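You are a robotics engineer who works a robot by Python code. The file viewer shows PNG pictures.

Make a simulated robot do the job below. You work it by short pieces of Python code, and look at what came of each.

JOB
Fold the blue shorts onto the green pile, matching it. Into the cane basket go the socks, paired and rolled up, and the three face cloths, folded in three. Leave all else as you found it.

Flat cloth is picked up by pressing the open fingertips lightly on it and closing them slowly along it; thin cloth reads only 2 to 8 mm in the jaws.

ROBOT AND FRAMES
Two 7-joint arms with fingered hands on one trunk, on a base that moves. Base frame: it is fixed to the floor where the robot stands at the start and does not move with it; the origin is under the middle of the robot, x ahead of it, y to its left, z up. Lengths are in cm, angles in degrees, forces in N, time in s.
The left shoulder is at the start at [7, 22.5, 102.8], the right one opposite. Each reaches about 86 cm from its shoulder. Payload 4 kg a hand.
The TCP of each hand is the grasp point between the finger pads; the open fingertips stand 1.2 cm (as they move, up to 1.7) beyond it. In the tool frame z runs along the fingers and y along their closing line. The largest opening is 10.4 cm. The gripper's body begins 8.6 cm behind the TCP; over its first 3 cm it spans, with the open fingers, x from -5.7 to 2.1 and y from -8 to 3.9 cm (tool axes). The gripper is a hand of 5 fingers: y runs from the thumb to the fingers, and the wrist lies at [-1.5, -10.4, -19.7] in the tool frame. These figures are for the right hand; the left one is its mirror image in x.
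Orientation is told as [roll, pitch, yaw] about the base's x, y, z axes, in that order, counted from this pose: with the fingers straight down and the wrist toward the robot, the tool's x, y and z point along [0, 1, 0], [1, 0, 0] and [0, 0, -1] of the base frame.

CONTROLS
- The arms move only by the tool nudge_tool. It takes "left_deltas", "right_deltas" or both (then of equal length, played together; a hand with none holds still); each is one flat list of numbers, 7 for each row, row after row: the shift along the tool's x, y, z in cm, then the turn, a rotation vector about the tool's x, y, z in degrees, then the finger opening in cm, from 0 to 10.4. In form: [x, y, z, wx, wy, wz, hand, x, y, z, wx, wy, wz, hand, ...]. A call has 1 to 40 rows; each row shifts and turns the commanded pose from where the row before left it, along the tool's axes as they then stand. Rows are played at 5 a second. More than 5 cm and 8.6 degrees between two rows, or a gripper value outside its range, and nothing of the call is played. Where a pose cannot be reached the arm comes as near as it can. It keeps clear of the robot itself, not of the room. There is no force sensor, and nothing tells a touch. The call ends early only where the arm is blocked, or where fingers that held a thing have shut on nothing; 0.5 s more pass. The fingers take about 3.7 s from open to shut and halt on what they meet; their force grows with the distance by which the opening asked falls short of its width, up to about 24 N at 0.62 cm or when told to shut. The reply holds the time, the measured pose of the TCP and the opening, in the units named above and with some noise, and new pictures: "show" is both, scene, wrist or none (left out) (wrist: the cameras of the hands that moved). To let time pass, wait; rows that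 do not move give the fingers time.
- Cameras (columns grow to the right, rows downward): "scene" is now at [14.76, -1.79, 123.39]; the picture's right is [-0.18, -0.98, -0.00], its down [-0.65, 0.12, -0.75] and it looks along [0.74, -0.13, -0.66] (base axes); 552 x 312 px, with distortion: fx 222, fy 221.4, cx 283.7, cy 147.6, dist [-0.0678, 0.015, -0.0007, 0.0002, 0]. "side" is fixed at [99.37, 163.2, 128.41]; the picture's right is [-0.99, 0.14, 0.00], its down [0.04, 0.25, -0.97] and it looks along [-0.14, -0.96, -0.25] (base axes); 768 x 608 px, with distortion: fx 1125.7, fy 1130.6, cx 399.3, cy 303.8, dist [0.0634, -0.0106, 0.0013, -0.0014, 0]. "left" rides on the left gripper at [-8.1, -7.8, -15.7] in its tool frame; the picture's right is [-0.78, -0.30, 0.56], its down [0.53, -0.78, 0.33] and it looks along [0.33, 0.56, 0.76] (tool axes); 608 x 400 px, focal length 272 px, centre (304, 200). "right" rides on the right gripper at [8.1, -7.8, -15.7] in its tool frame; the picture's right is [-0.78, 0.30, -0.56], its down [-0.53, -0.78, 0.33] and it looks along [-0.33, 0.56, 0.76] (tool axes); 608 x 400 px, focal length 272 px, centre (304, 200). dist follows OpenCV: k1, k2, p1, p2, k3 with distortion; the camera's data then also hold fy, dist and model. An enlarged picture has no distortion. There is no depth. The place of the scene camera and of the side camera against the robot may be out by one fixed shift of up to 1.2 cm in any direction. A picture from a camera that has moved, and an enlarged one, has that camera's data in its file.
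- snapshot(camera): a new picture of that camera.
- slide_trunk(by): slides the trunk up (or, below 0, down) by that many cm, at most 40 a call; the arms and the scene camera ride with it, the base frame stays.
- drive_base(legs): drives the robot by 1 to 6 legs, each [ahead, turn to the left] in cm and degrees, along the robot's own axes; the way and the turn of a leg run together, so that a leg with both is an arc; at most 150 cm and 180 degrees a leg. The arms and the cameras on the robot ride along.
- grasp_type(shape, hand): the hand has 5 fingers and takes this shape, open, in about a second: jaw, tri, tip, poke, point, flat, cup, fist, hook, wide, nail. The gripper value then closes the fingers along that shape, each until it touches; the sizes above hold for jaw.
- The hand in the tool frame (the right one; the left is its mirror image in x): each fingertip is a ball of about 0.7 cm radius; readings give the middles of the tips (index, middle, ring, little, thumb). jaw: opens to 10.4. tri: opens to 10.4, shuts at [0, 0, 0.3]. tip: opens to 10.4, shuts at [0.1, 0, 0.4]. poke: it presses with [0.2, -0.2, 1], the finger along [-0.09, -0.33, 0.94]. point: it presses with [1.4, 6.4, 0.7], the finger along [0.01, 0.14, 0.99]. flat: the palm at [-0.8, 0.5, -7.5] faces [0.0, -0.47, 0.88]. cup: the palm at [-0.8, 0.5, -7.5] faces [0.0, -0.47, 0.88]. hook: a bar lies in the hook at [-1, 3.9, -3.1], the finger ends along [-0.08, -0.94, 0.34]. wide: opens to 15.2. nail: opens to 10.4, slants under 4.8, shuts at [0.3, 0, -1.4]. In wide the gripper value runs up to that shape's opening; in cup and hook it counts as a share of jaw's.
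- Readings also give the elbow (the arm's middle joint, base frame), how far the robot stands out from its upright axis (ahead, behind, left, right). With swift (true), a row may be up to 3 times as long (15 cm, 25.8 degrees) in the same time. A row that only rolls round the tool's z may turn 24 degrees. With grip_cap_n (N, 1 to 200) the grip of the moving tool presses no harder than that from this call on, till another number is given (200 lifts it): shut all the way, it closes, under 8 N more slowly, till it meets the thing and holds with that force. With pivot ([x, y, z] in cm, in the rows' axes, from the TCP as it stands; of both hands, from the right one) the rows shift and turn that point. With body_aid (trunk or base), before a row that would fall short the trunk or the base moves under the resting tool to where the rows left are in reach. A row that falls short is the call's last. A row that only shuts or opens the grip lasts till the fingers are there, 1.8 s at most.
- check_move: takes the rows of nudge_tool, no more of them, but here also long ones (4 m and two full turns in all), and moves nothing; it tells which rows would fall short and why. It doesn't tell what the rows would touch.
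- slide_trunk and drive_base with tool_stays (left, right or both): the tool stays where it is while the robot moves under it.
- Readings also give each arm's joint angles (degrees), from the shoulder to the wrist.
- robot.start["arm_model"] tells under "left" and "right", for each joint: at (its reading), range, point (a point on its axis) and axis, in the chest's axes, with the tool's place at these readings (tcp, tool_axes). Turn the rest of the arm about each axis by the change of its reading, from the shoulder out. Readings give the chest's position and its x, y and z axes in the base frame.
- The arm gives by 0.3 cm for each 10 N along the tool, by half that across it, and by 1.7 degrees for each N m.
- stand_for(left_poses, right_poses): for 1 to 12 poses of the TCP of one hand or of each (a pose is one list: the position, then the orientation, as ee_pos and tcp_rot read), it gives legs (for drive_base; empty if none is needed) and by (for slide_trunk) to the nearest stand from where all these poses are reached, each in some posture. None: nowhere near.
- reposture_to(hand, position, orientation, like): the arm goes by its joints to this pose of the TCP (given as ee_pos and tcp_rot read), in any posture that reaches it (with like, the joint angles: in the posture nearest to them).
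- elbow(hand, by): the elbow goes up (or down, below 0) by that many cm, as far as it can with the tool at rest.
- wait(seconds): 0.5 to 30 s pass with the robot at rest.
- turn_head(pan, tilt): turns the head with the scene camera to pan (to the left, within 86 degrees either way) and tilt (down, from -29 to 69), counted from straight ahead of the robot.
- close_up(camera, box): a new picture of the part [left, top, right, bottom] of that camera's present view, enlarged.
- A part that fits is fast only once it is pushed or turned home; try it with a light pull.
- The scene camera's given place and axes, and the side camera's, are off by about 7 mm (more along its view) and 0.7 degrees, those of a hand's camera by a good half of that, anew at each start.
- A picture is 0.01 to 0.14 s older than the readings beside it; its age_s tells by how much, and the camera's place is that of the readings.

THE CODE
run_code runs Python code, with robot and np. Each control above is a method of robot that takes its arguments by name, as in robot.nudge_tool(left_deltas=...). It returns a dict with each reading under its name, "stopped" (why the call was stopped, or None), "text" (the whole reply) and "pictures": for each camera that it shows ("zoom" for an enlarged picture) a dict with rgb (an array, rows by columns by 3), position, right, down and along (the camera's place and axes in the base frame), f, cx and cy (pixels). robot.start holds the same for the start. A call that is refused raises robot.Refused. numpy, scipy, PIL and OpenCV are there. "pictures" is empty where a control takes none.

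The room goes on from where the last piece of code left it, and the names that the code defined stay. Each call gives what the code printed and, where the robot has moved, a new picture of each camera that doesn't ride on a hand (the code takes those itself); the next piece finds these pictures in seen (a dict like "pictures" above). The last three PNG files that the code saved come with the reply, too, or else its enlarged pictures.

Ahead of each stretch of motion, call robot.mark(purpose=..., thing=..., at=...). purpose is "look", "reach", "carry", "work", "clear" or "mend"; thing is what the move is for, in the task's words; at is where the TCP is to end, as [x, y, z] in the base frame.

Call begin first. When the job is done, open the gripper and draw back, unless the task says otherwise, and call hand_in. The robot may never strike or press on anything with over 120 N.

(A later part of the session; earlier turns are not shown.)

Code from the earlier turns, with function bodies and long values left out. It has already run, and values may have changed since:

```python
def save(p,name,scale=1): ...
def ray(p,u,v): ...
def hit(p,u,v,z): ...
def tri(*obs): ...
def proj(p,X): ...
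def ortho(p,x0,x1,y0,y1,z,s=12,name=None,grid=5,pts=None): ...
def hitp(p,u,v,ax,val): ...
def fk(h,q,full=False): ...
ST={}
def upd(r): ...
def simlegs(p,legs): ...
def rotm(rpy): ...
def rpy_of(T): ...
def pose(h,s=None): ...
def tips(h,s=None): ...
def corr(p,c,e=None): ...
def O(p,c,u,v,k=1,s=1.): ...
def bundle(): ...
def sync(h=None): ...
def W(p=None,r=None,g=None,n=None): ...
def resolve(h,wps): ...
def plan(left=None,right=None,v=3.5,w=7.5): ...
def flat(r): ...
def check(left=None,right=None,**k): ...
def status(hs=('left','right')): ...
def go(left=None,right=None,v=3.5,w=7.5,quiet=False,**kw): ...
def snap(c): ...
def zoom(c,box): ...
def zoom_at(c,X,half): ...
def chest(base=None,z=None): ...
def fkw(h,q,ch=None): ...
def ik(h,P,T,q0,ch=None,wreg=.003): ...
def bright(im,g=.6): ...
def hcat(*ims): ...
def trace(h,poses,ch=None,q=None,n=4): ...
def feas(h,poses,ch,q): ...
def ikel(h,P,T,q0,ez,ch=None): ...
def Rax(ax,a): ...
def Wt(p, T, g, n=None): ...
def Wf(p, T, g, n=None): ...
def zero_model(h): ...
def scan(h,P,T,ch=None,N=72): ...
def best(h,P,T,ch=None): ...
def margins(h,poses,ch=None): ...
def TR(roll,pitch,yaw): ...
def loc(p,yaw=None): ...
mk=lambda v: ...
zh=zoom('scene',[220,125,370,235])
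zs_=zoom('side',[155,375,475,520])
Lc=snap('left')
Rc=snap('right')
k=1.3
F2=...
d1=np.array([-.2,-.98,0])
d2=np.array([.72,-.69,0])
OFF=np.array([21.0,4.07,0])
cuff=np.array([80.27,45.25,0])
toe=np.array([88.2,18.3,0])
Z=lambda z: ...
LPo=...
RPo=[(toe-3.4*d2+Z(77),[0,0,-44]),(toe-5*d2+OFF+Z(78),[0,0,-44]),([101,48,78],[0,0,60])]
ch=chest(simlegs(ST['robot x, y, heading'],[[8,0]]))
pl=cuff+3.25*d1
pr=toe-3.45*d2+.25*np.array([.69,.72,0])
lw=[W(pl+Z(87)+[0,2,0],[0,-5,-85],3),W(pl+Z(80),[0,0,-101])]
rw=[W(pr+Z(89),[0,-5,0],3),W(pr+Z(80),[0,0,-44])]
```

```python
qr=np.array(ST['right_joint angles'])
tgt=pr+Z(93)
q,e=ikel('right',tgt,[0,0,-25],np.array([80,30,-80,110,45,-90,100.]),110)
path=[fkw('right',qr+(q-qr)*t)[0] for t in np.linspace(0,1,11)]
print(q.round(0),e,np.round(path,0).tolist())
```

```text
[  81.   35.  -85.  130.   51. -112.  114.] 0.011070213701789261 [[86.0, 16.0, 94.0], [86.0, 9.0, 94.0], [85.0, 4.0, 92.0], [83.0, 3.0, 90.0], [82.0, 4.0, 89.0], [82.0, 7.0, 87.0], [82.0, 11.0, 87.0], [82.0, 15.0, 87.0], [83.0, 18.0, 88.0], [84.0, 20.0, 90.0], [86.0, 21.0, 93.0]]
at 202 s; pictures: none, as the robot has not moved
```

```python
tgt=pr+Z(91)
q,e=ikel('right',tgt,[0,-3,-15],np.array([80,35,-80,120,50,-95,100.]),111)
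print(q.round(0),e,min(fkw('right',qr+(q-qr)*t)[0][2] for t in np.linspace(0,1,21)))
r=upd(robot.reposture_to(hand='right',position=tgt.round(2).tolist(),orientation=[0,-3,-15],like=q.round(1).tolist()));sync()
lw=[W(pl+Z(86)+[0,1,0],[0,-3,-88],3),W(pl+Z(80),[0,0,-101])]
rw=[W(pr+Z(85),[0,0,-34],3),W(pr+Z(80),[0,0,-44])]
c=check(left=lw+[W(pl+Z(77)),W(pl+OFF+Z(83)),W(pl+OFF+Z(78))],right=rw+[W(pr+Z(77)),W(pr+OFF+Z(83)),W(pr+OFF+Z(78))])
if 'short' not in c['text']:
    go(left=lw,right=rw)
    save(hcat(ortho(snap('left'),70,92,32,54,76,s=25,pts=tips('left')),ortho(snap('right'),75,97,10,32,76,s=25,pts=tips('right'))),'a.png')
```

```text
[  82.   38.  -92.  133.   43. -103.  108.] 2.11782161328629e-05 85.61939504504036
17 rows: every row is in reach
left fingertips at the last pose, as now bent (base frame): [[99.5, 43.6, 77.6], [101.1, 43.3, 77.6], [102.8, 43.0, 78.0], [104.1, 42.5, 79.2], [101.1, 48.9, 77.7]]
right fingertips at the last pose, as now bent (base frame): [[109.1, 23.4, 77.5], [108.0, 22.1, 77.5], [106.9, 20.8, 78.0], [106.0, 19.6, 79.2], [104.9, 26.7, 77.6]]
left pos [79.58 42.08 80.  ] rot [0.2, 0.1, -100.9] w 2.84 err [-0.04  0.02  0.  ] 0.2 q [55.0, 48.1, -74.7, 112.9, 91.1, -61.3, -48.3] elb [65.9, 77.9, 101.6]
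   tips [[-0.71, 2.23, 0.38], [1.11, 2.28, 0.39], [2.8, 2.17, 0.0], [4.16, 2.52, -1.24], [0.02, -2.26, 0.29]] low z [78.91 78.91 79.31 80.55 79.01]
right pos [85.96 20.8  79.96] rot [-0.4, 0.0, -44.1] w 3.07 err [ 0.07 -0.06 -0.04] 0.4 q [78.5, 26.3, -106.7, 116.7, 47.4, -104.8, 140.3] elb [79.0, -2.8, 108.0]
   tips [[0.61, 2.24, 0.47], [-1.1, 2.18, 0.39], [-2.81, 2.28, -0.05], [-4.32, 2.59, -1.1], [0.01, -2.31, 0.3]] low z [78.79 78.88 79.33 80.39 78.96]
t 209.0 base [41.19, 31.28, 1.7] chest z 114.62
at 209 s; pictures: scene, side, a.png
```

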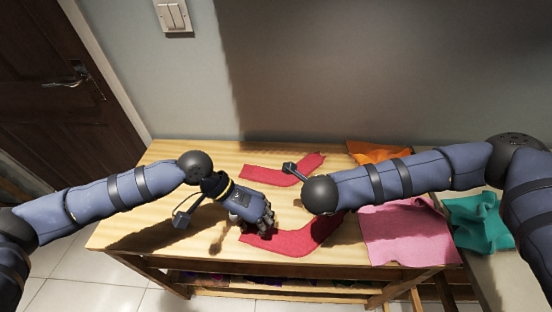

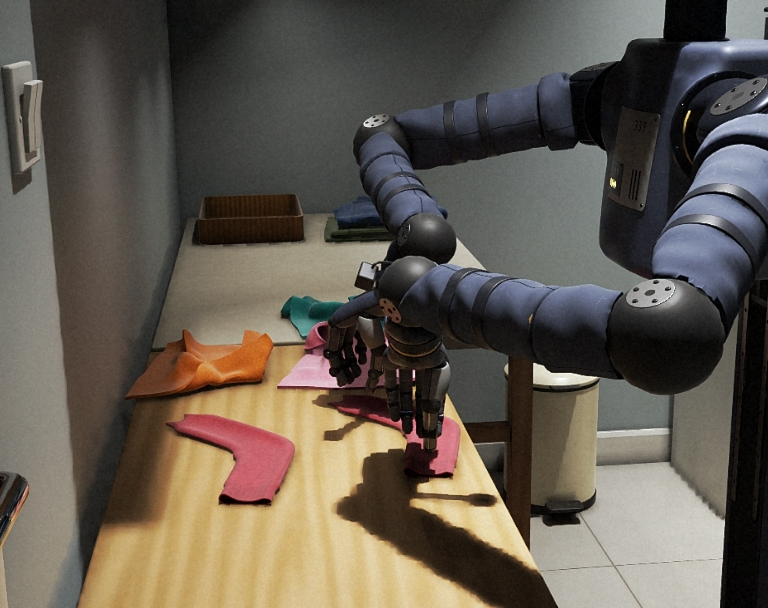

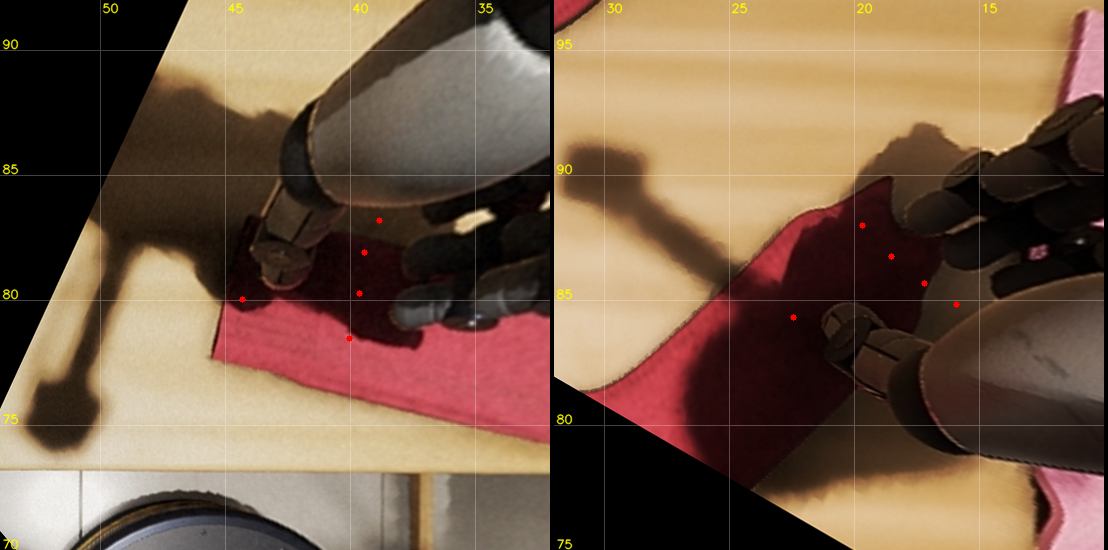

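```python
pl=pl+.3*d1
go(left=[W(pl+Z(77.7),n=3),W(pl+Z(77.0),n=2)],right=[W(pr+Z(77.7),n=3),W(pr+Z(77.0),n=2)])
```

```text
left pos [79.57 41.76 77.35] rot [0.3, 0.0, -100.9] w 2.84 err [ 0.01 -0.01  0.35] 0.3 q [52.4, 46.8, -75.8, 110.2, 89.2, -59.1, -50.4] elb [65.8, 77.4, 100.4]
   tips [[-0.71, 2.23, 0.38], [1.12, 2.21, 0.44], [2.8, 2.17, 0.0], [4.16, 2.52, -1.24], [0.02, -2.26, 0.29]] low z [76.27 76.22 76.66 77.91 76.36]
right pos [85.97 20.8  77.3 ] rot [-0.2, 0.0, -44.1] w 3.1 err [ 0.08 -0.06  0.3 ] 0.2 q [75.6, 25.7, -108.4, 114.0, 44.0, -102.7, 140.6] elb [78.7, -2.5, 106.4]
   tips [[0.61, 2.24, 0.47], [-1.1, 2.18, 0.39], [-2.81, 2.28, -0.05], [-4.32, 2.59, -1.1], [0.01, -2.31, 0.3]] low z [76.13 76.21 76.66 77.72 76.3 ]
t 210.2 base [41.19, 31.28, 1.7] chest z 114.65
at 210 s; pictures: scene, side
```

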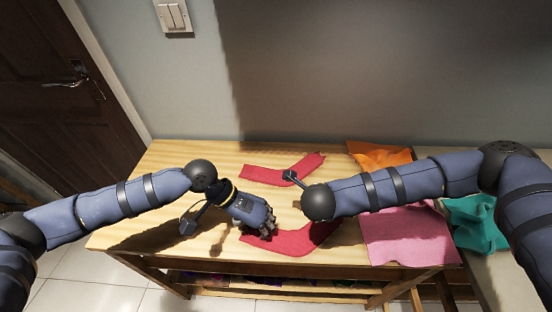

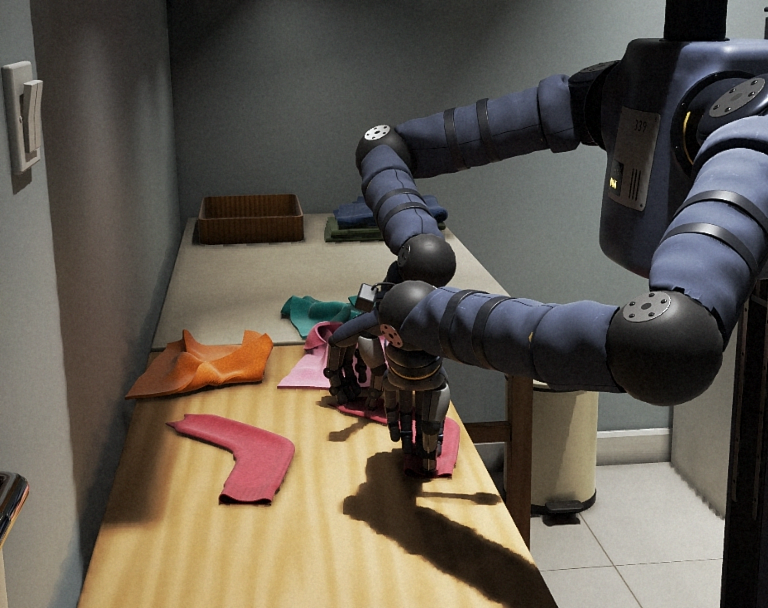

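```python
pl2=pl+1.15*d1;pr2=pr-1.9*d2
go(left=[W(pl2+Z(77.05),g=0,n=8),W(n=2)],right=[W(pr2+Z(77.05),g=0,n=8),W(n=2)])
robot.mark(purpose='carry',thing='socks',at=(pr2+OFF+Z(78.3)).round(1).tolist())
go(left=[W(pl2+Z(80)+.04*OFF,n=3),W(pl2+Z(84)+.3*OFF,n=3),W(pl2+Z(84)+.7*OFF,n=3)],right=[W(pr2+Z(80)+.04*OFF,n=3),W(pr2+Z(84)+.3*OFF,n=3),W(pr2+Z(84)+.7*OFF,n=3)])
save(zoom('side',[155,300,475,520]),'b.png',1.3)
save(hcat(snap('left')['rgb'],snap('right')['rgb']),'c.png',1.2)
```

```text
left pos [79.42 40.64 77.3 ] rot [0.3, -0.1, -100.8] w 0.49 err [ 0.09 -0.    0.25] 0.4 q [52.4, 45.3, -76.1, 110.5, 87.8, -58.9, -48.5] elb [66.2, 76.8, 100.0]
   tips [[-0.92, 1.02, 0.35], [1.06, 0.94, 0.38], [2.84, 0.49, 0.1], [4.17, 0.76, -1.14], [-0.04, -0.14, -0.06]] low z [76.25 76.23 76.52 77.76 76.66]
right pos [84.68 22.15 77.26] rot [-0.1, -0.2, -44.1] w 0.26 err [ 0.16 -0.02  0.21] 0.2 q [74.4, 23.3, -107.9, 114.8, 44.1, -105.3, 142.9] elb [79.0, -1.3, 105.7]
   tips [[0.39, 1.0, 0.33], [-1.25, 0.72, 0.24], [-2.77, 0.4, 0.01], [-4.34, 0.52, -1.18], [0.0, 0.37, -0.2]] low z [76.23 76.32 76.56 77.75 76.76]
t 212.7 base [41.19, 31.28, 1.7] chest z 114.62
left pos [93.94 43.51 84.04] rot [0.2, 0.0, -101.0] w 0.07 err [-0.09  0.02  0.04] 0.2 q [65.2, 34.7, -69.8, 81.0, 102.1, -74.4, -64.8] elb [72.5, 72.1, 103.4]
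   tips [[-0.89, 0.7, 0.41], [1.22, 0.93, 0.44], [2.81, 0.24, -0.01], [4.2, 0.41, -1.22], [0.25, 0.2, -0.11]] low z [82.93 82.9  83.36 84.57 83.45]
right pos [99.25 24.97 84.02] rot [-0.3, 0.0, -44.1] w 0.0 err [ 0.03 -0.05  0.02] 0.3 q [83.9, 16.6, -100.9, 88.3, 52.6, -96.4, 120.7] elb [81.0, 2.6, 110.8]
   tips [[0.6, 0.48, 0.49], [-1.09, 0.32, 0.4], [-2.87, 0.24, -0.01], [-4.14, 0.57, -1.22], [-0.05, -0.83, 0.34]] low z [82.83 82.93 83.35 84.56 82.98]
t 215.3 base [41.19, 31.28, 1.7] chest z 114.6
at 215 s; pictures: scene, side, b.png, c.png
```

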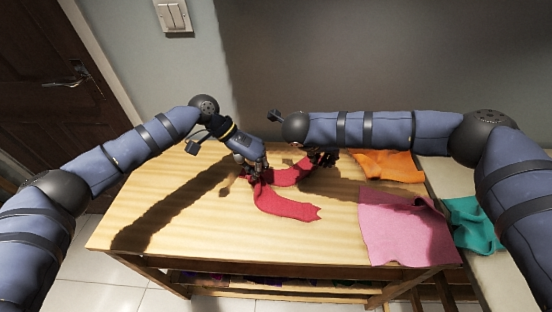

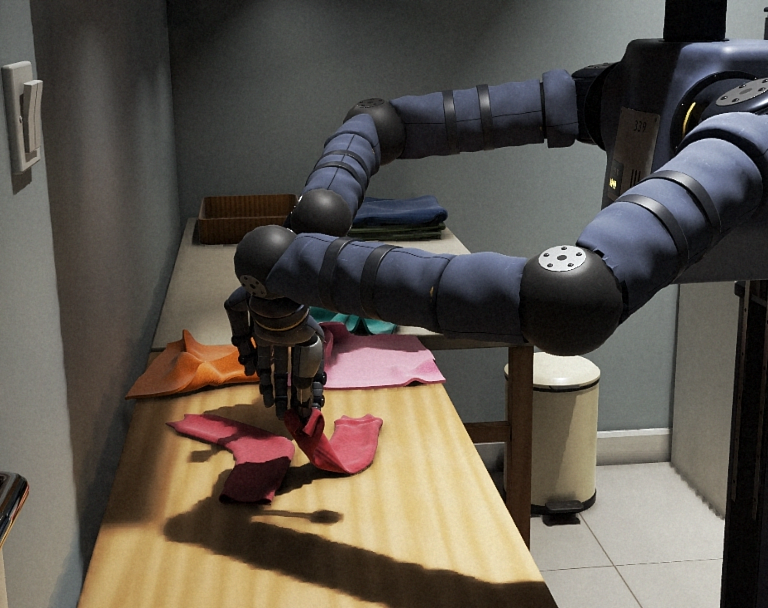

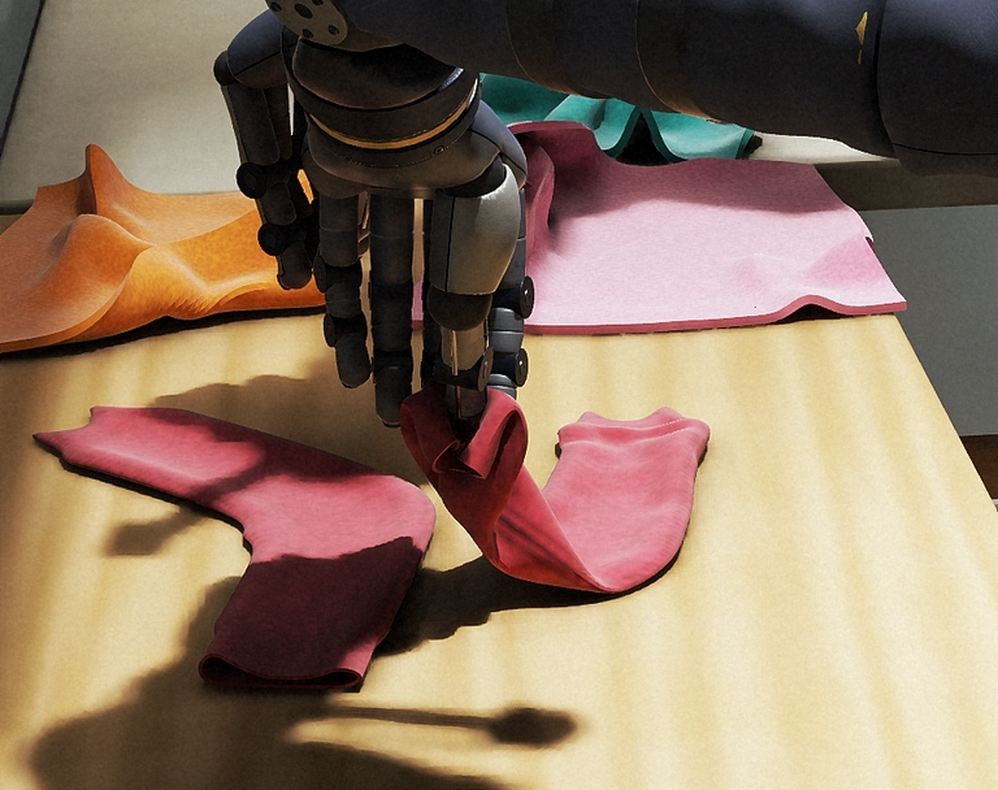

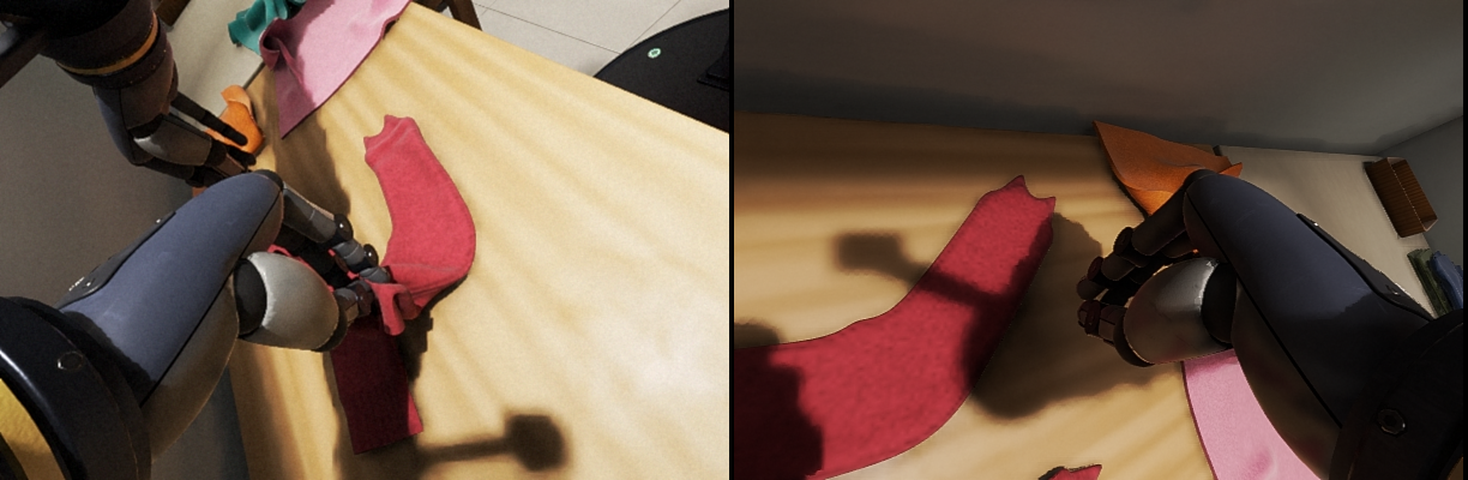

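```python
zh=zoom('scene',[225,140,345,235]);save(zh,'b.png',2)
save(hcat(ortho(zh,72,115,14,55,76.1,s=15),ortho(snap('left'),72,115,14,55,76.1,s=15)),'a.png')
```

```text
at 215 s; pictures: b.png, a.png
```

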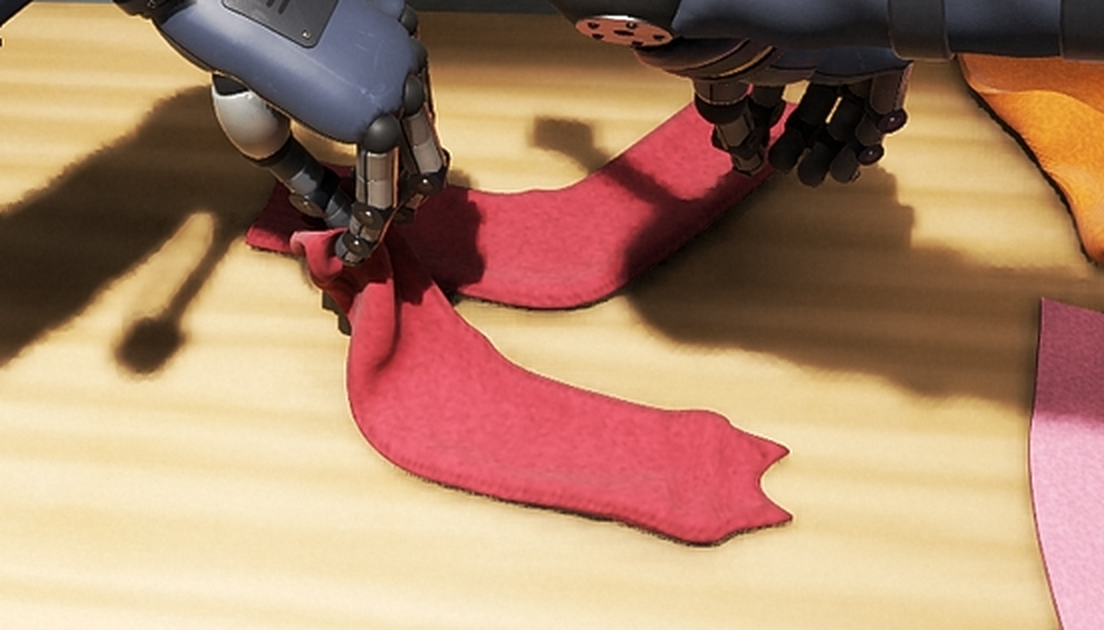

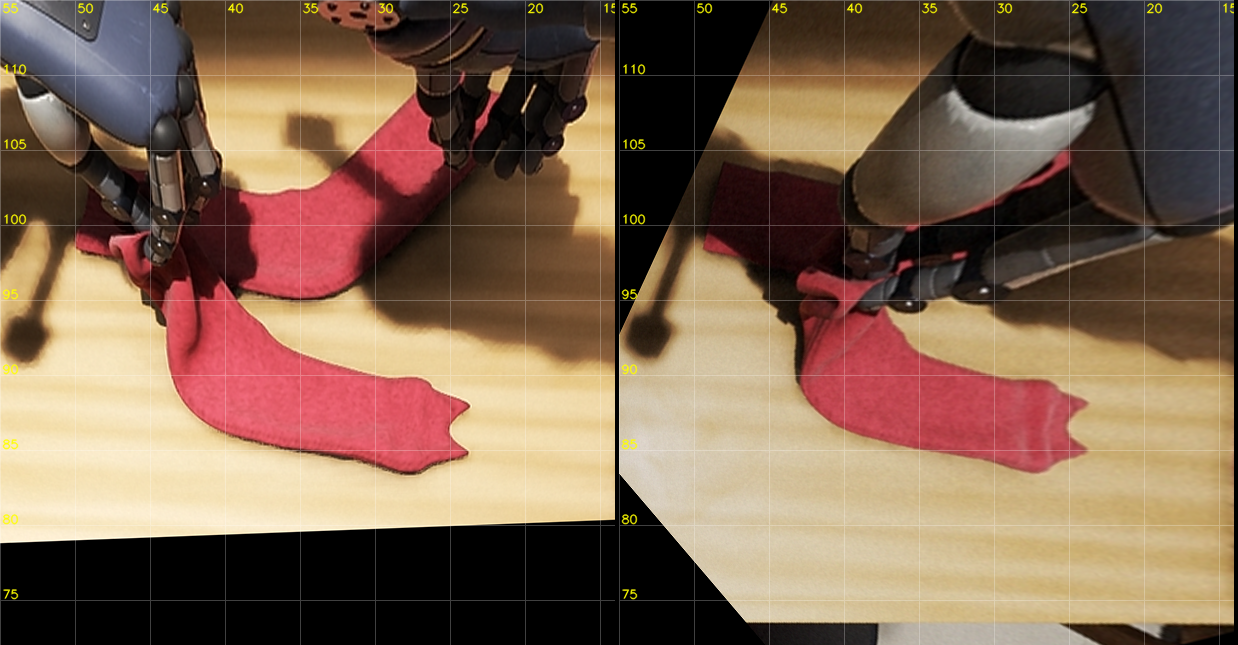

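```python
robot.mark(purpose='mend',thing='socks',at=[87.2,29.5,77.1])
d3=np.array([.15,.99,0]);t2=np.array([86.5,25.2,0]);pr=t2+4.3*d3+np.array([-.3,0,0])
rw=[W([93,25,87],[0,0,15],4),W(pr+Z(82),[0,-2,81],5.5),W(pr+Z(77.7),n=3),W(pr+Z(77.0),n=2)]
Tend=Rax('y',-18)@rotm([0,0,128])
c=check(right=rw+[W([96,27,85],[0,0,105]),W([104,27.5,78.5],Tend)])
if 'short' not in c['text']:
    go(right=rw)
    pr2=pr+2.4*d3
    go(right=[W(pr2+Z(77.0),g=0,n=14),W(n=2)])
    go(right=[W(pr2+Z(81)+[.5,0,0],n=3),W(pr2+Z(84)+[4,-2,0],[0,0,95],n=3)])
    save(zoom('scene',[215,125,365,235]),'b.png',2)
    save(hcat(snap('left')['rgb'],snap('right')['rgb']),'c.png',1.2)
```

```text
30 rows: every row is in reach
right fingertips at the last pose, as now bent (base frame): [[103.4, 27.4, 77.7], [104.7, 28.4, 78.3], [105.9, 29.4, 79.1], [106.5, 30.4, 80.5], [104.7, 26.8, 78.3]]
right pos [87.   29.48 77.35] rot [-0.3, -1.6, 80.7] w 5.41 err [0.16 0.02 0.35] 0.6 q [90.6, 32.2, -124.1, 103.3, 91.6, -18.9, -13.5] elb [78.2, -6.1, 113.8]
   tips [[0.64, 3.44, 0.4], [-1.12, 3.45, 0.38], [-2.73, 3.45, 0.01], [-4.33, 3.65, -1.18], [-0.1, -3.47, 0.3]] low z [76.34 76.37 76.75 77.95 76.25]
t 220.3 base [41.19, 31.28, 1.7] chest z 114.66
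right pos [87.35 31.74 77.16] rot [-0.1, -1.9, 80.7] w 1.16 err [ 0.14 -0.09  0.16] 0.3 q [90.2, 28.2, -124.1, 100.9, 90.8, -18.0, -10.6] elb [79.2, -4.1, 113.7]
   tips [[0.52, 1.2, 0.27], [-1.14, 1.1, 0.17], [-2.74, 1.0, 0.04], [-4.24, 1.13, -1.25], [0.11, -0.15, -0.09]] low z [76.23 76.33 76.46 77.75 76.54]
t 223.6 base [41.19, 31.28, 1.7] chest z 114.74
right pos [91.23 29.82 83.86] rot [0.0, 0.4, 94.7] w 0.49 err [ 0.03 -0.01 -0.14] 0.5 q [88.6, 31.6, -107.6, 92.2, 115.4, -42.8, -47.1] elb [78.4, -5.7, 113.5]
   tips [[0.92, 1.3, 0.36], [-0.99, 0.95, 0.33], [-2.79, 0.55, -0.02], [-4.32, 0.72, -1.23], [0.28, 0.02, 0.01]] low z [82.79 82.82 83.18 84.38 83.15]
t 226.0 base [41.19, 31.28, 1.7] chest z 114.74
at 226 s; pictures: scene, side, b.png, c.png
```

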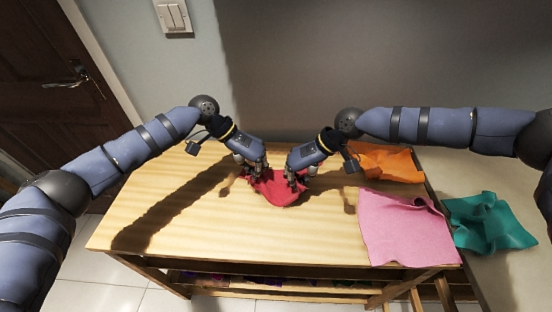

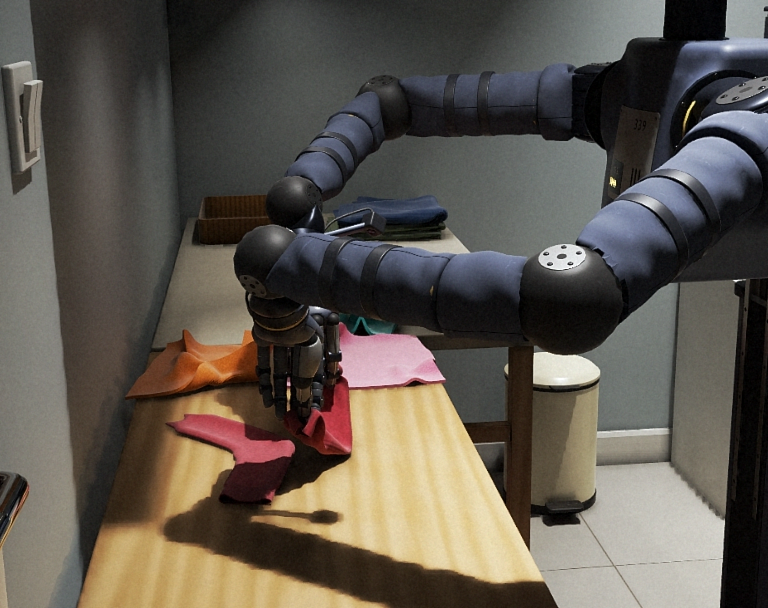

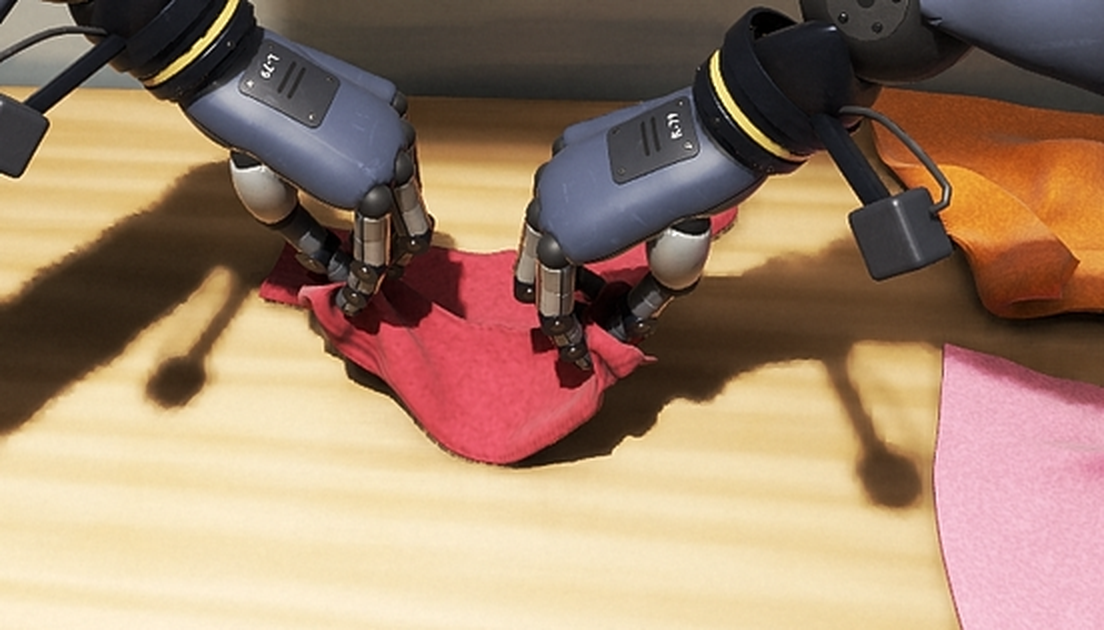

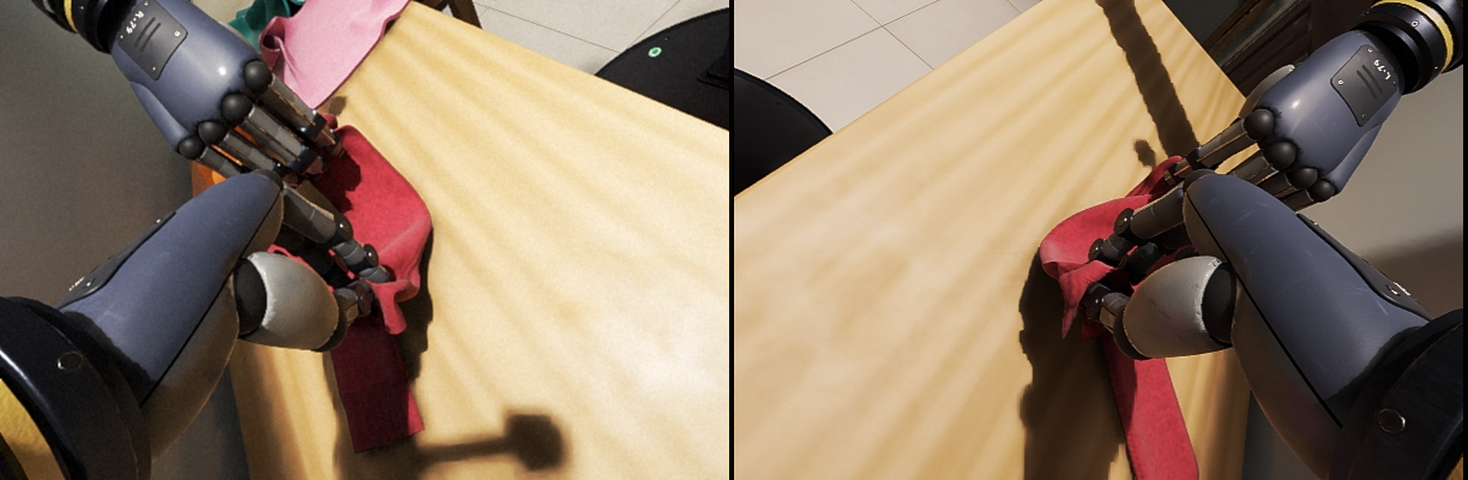

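```python
robot.mark(purpose='carry',thing='socks',at=[104.2,27.1,78.4])
Tend=Rax('y',-12)@rotm([0,0,130])
lw=[W([96,44,85.5],n=3),W([99.3,44.6,83.5],n=4)]
rw=[W([97,28,85.5],[0,0,112],n=3),W([103,27.2,83.5],Tend,n=4)]
c=check(left=lw+[W([100.4,44.8,78.4])],right=rw+[W([104.2,27.1,78.4])])
go(left=lw,right=rw)
zh=zoom('scene',[215,120,355,220]);save(zh,'b.png',2)
save(zoom('side',[155,350,395,520]),'a.png',1.3)
save(hcat(snap('left')['rgb'],snap('right')['rgb']),'c.png',1.2)
```

```text
9 rows: every row is in reach
left fingertips at the last pose, as now bent (base frame): [[99.3, 44.3, 78.0], [101.4, 43.7, 78.0], [103.1, 44.1, 78.4], [104.4, 43.6, 79.6], [100.5, 44.6, 78.5]]
right fingertips at the last pose, as now bent (base frame): [[102.8, 27.4, 77.6], [104.4, 28.3, 78.0], [105.9, 29.3, 78.6], [106.7, 30.3, 80.0], [104.0, 26.8, 78.2]]
left pos [99.26 44.65 83.48] rot [0.1, 0.0, -100.9] w 0.07 err [-0.04  0.05 -0.02] 0.1 q [67.6, 27.5, -68.8, 63.3, 103.1, -78.5, -74.6] elb [74.9, 68.5, 104.0]
   tips [[-0.89, 0.7, 0.41], [1.22, 0.93, 0.44], [2.81, 0.24, -0.01], [4.2, 0.41, -1.22], [0.25, 0.2, -0.11]] low z [82.37 82.34 82.79 84.01 82.89]
right pos [102.94  27.15  83.37] rot [-8.9, 7.8, 129.4] w 0.49 err [-0.06 -0.05 -0.13] 0.4 q [82.9, 15.1, -97.6, 49.8, 121.7, -74.0, -103.3] elb [81.1, 3.5, 110.6]
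   tips [[0.92, 1.3, 0.36], [-0.99, 0.95, 0.33], [-2.79, 0.55, -0.02], [-4.32, 0.72, -1.23], [0.28, 0.02, 0.01]] low z [82.   82.37 83.04 84.44 82.61]
t 228.0 base [41.19, 31.28, 1.7] chest z 114.84
at 228 s; pictures: scene, side, b.png, a.png, c.png
```

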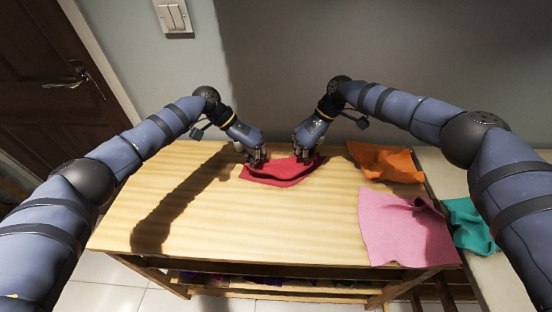

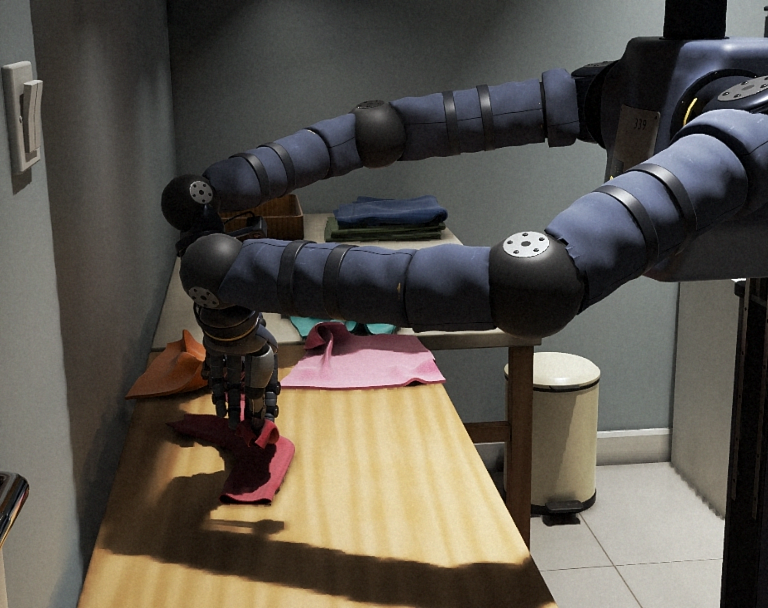

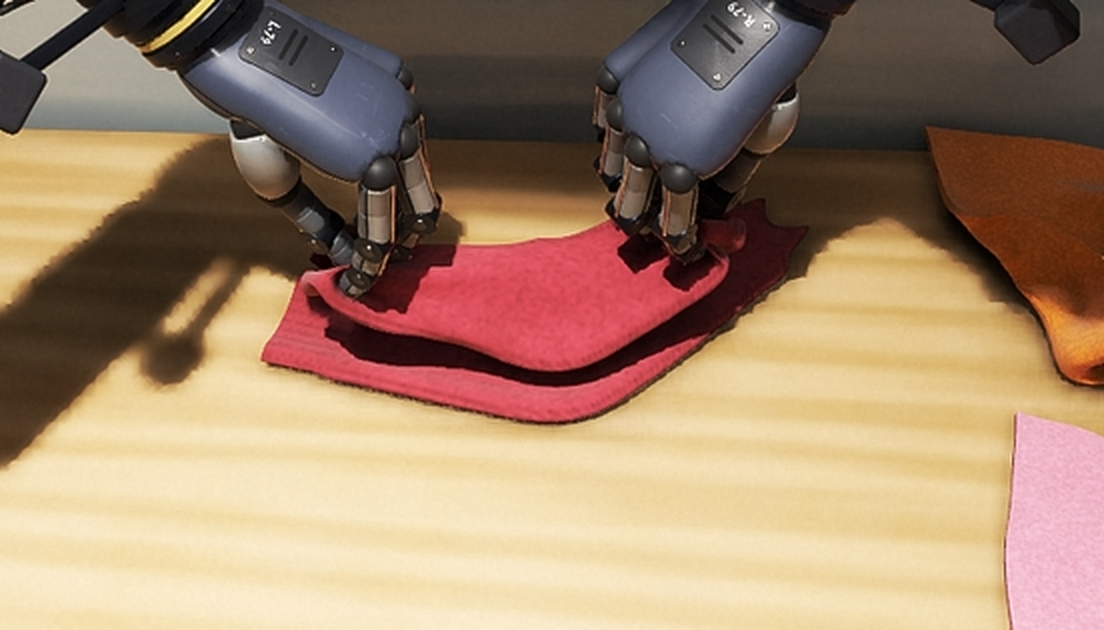

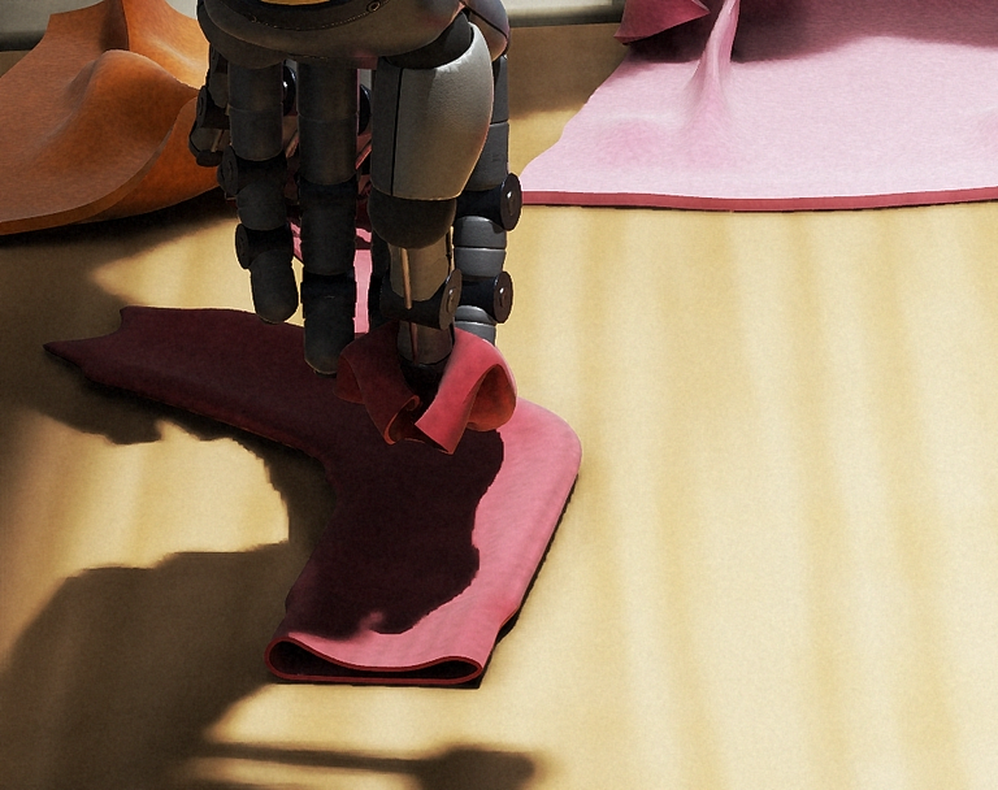

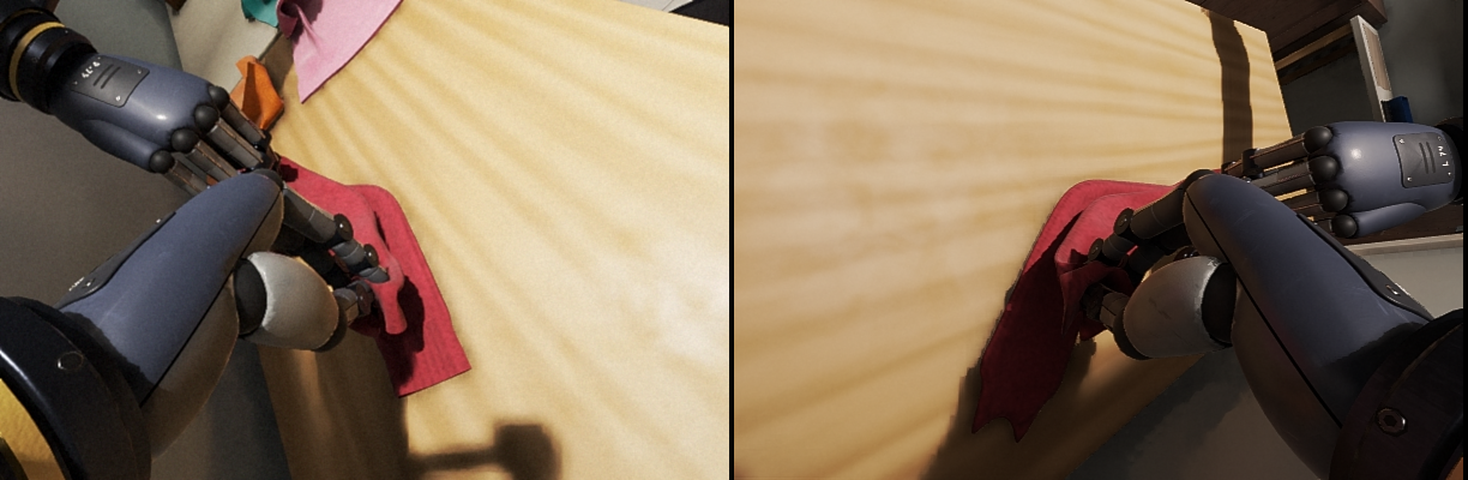

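```python
Tend=Rax('y',-5)@rotm([0,-4,133])
PL=np.array([100.4,44.8,0]);PR=np.array([104.3,27.0,0])
lw=[W(PL+Z(79),[0,-4,-101],n=3),W(PL+Z(77.6),n=2),W(PL-1.3*d1+Z(77.6),g=3.4,n=10),W(PL-1.5*d1+Z(82),n=2),W([97,52,90],[0,-10,-85],n=3)]
rw=[W(PR+Z(79),Tend,n=3),W(PR+Z(77.7),n=2),W(PR+2.4*d2+Z(77.7),g=5.5,n=10),W(PR+2.4*d2+Z(82),n=2),W([103,20,89],[0,-5,110],n=3)]
c=check(left=lw,right=rw)
if 'short' not in c['text']:
    go(left=lw[:2],right=rw[:2])
    robot.mark(purpose='clear',thing='socks',at=[103,20,89])
    go(left=lw[2:],right=rw[2:])
    zh=zoom('scene',[225,135,345,200]);save(zh,'b.png',2)
    save(zoom('side',[155,390,325,520]),'a.png',1.3)
    save(ortho(zh,88,115,15,55,76.6,s=22),'c.png')
```

```text
20 rows: right hand would fall short: row 3, 5, 8, 11, 14 (row 3: the arm is stretched; short by 1.2 cm and 3.0 degrees; another posture of the arm reaches the last pose; with body_aid the robot looks for a place from which the rows are in reach)
left fingertips at the last pose, as now bent (base frame): [[96.1, 51.2, 89.7], [98.2, 51.2, 89.8], [99.8, 52.1, 90.0], [101.2, 52.2, 91.2], [97.2, 51.9, 90.1]]
right fingertips at the last pose, as now bent (base frame): [[101.7, 20.8, 88.6], [103.6, 21.1, 88.7], [105.4, 21.4, 88.9], [106.8, 21.9, 90.1], [102.7, 19.8, 88.9]]
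at 228 s; pictures: scene, side
```

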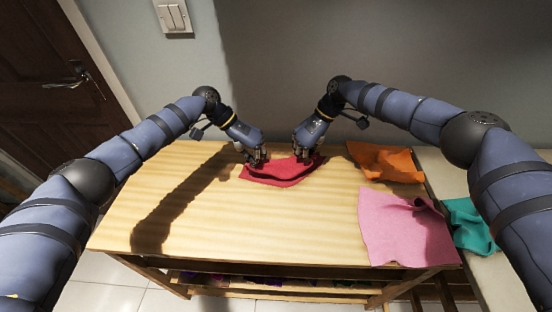

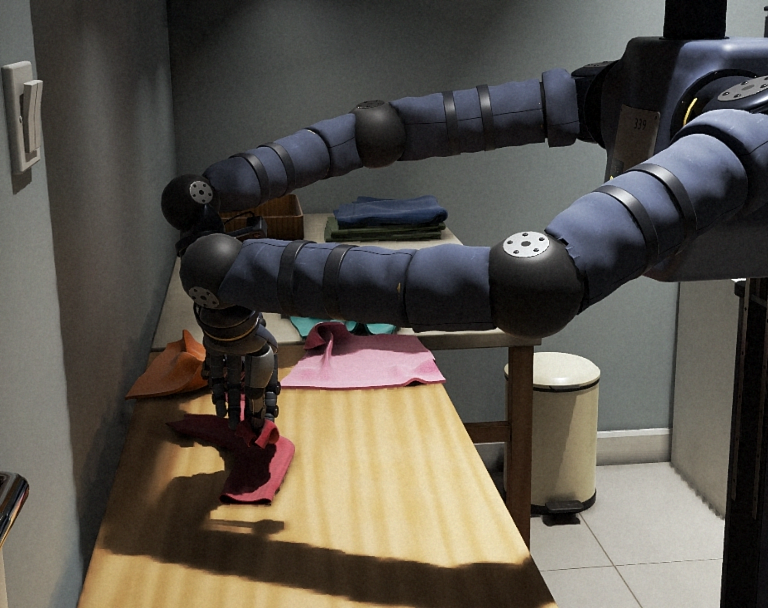

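```python
for tilt,pit,yaw in((-13,-6,124),(-15,-6,120),(-18,-6,118)):
    Tend=Rax('y',tilt)@rotm([0,pit,yaw])
    rw=[W(PR+Z(79),Tend,n=3),W(PR+Z(77.8),n=2),W(PR+2.4*d2+Z(77.8),g=5.5,n=10),W(PR+2.2*d2+Z(82),n=2),W([101,19,89],[0,-5,100],n=3)]
    c=check(left=lw,right=rw)
    if 'short' not in c['text']: break
if 'short' not in c['text']:
    go(left=lw[:2],right=rw[:2])
    robot.mark(purpose='clear',thing='socks',at=[101,19,89])
    go(left=lw[2:],right=rw[2:])
    zh=zoom('scene',[225,135,345,200]);save(zh,'b.png',2)
    save(zoom('side',[155,390,325,520]),'a.png',1.3)
    save(ortho(zh,88,115,15,55,76.6,s=22),'c.png')
```

```text
21 rows: every row is in reach
left fingertips at the last pose, as now bent (base frame): [[96.1, 51.2, 89.7], [98.3, 51.2, 89.8], [99.8, 52.1, 90.0], [101.2, 52.3, 91.2], [97.2, 51.9, 90.1]]
right fingertips at the last pose, as now bent (base frame): [[99.9, 20.1, 88.7], [101.8, 20.0, 88.7], [103.6, 20.0, 89.0], [105.1, 20.3, 90.2], [100.7, 18.9, 89.0]]
left pos [100.36  44.74  77.65] rot [-0.1, -4.0, -101.0] w 0.07 err [-0.04 -0.06  0.05] 0.1 q [62.9, 22.2, -66.6, 49.5, 104.6, -77.6, -86.5] elb [75.0, 65.7, 101.3]
   tips [[-0.89, 0.7, 0.41], [1.22, 0.93, 0.44], [2.81, 0.24, -0.01], [4.2, 0.41, -1.22], [0.25, 0.2, -0.11]] low z [76.59 76.57 76.97 78.19 77.07]
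right pos [104.31  26.93  77.75] rot [-10.6, 1.3, 124.3] w 0.49 err [ 0.01 -0.07 -0.05] 0.2 q [74.6, 10.7, -92.4, 34.1, 124.2, -74.0, -112.4] elb [80.5, 6.0, 106.0]
   tips [[0.92, 1.3, 0.36], [-0.99, 0.95, 0.33], [-2.79, 0.55, -0.02], [-4.32, 0.72, -1.23], [0.28, 0.02, 0.01]] low z [76.5  76.89 77.57 79.04 76.99]
t 229.6 base [41.19, 31.28, 1.7] chest z 114.85
left pos [97.   52.08 89.92] rot [0.0, -10.0, -85.0] w 3.27 err [ 0.    0.08 -0.08] 0.0 q [64.2, 46.4, -61.1, 79.3, 112.3, -72.5, -64.0] elb [68.5, 77.4, 105.1]
   tips [[-0.57, 2.38, 0.41], [1.04, 2.39, 0.42], [2.79, 2.43, -0.03], [4.2, 2.71, -1.2], [0.03, -2.49, 0.27]] low z [89.23 89.22 89.67 90.87 88.52]
right pos [100.99  18.98  88.91] rot [0.3, -4.8, 99.6] w 5.45 err [-0.01 -0.02 -0.09] 0.5 q [85.9, 35.1, -95.8, 65.1, 131.9, -68.5, -78.6] elb [77.5, -7.3, 112.5]
   tips [[0.57, 3.47, 0.39], [-1.12, 3.36, 0.41], [-2.77, 3.57, 0.05], [-4.25, 3.69, -1.18], [-0.07, -3.52, 0.38]] low z [88.11 88.08 88.44 89.67 87.54]
t 233.4 base [41.19, 31.28, 1.7] chest z 114.7
at 233 s; pictures: scene, side, b.png, a.png, c.png
```

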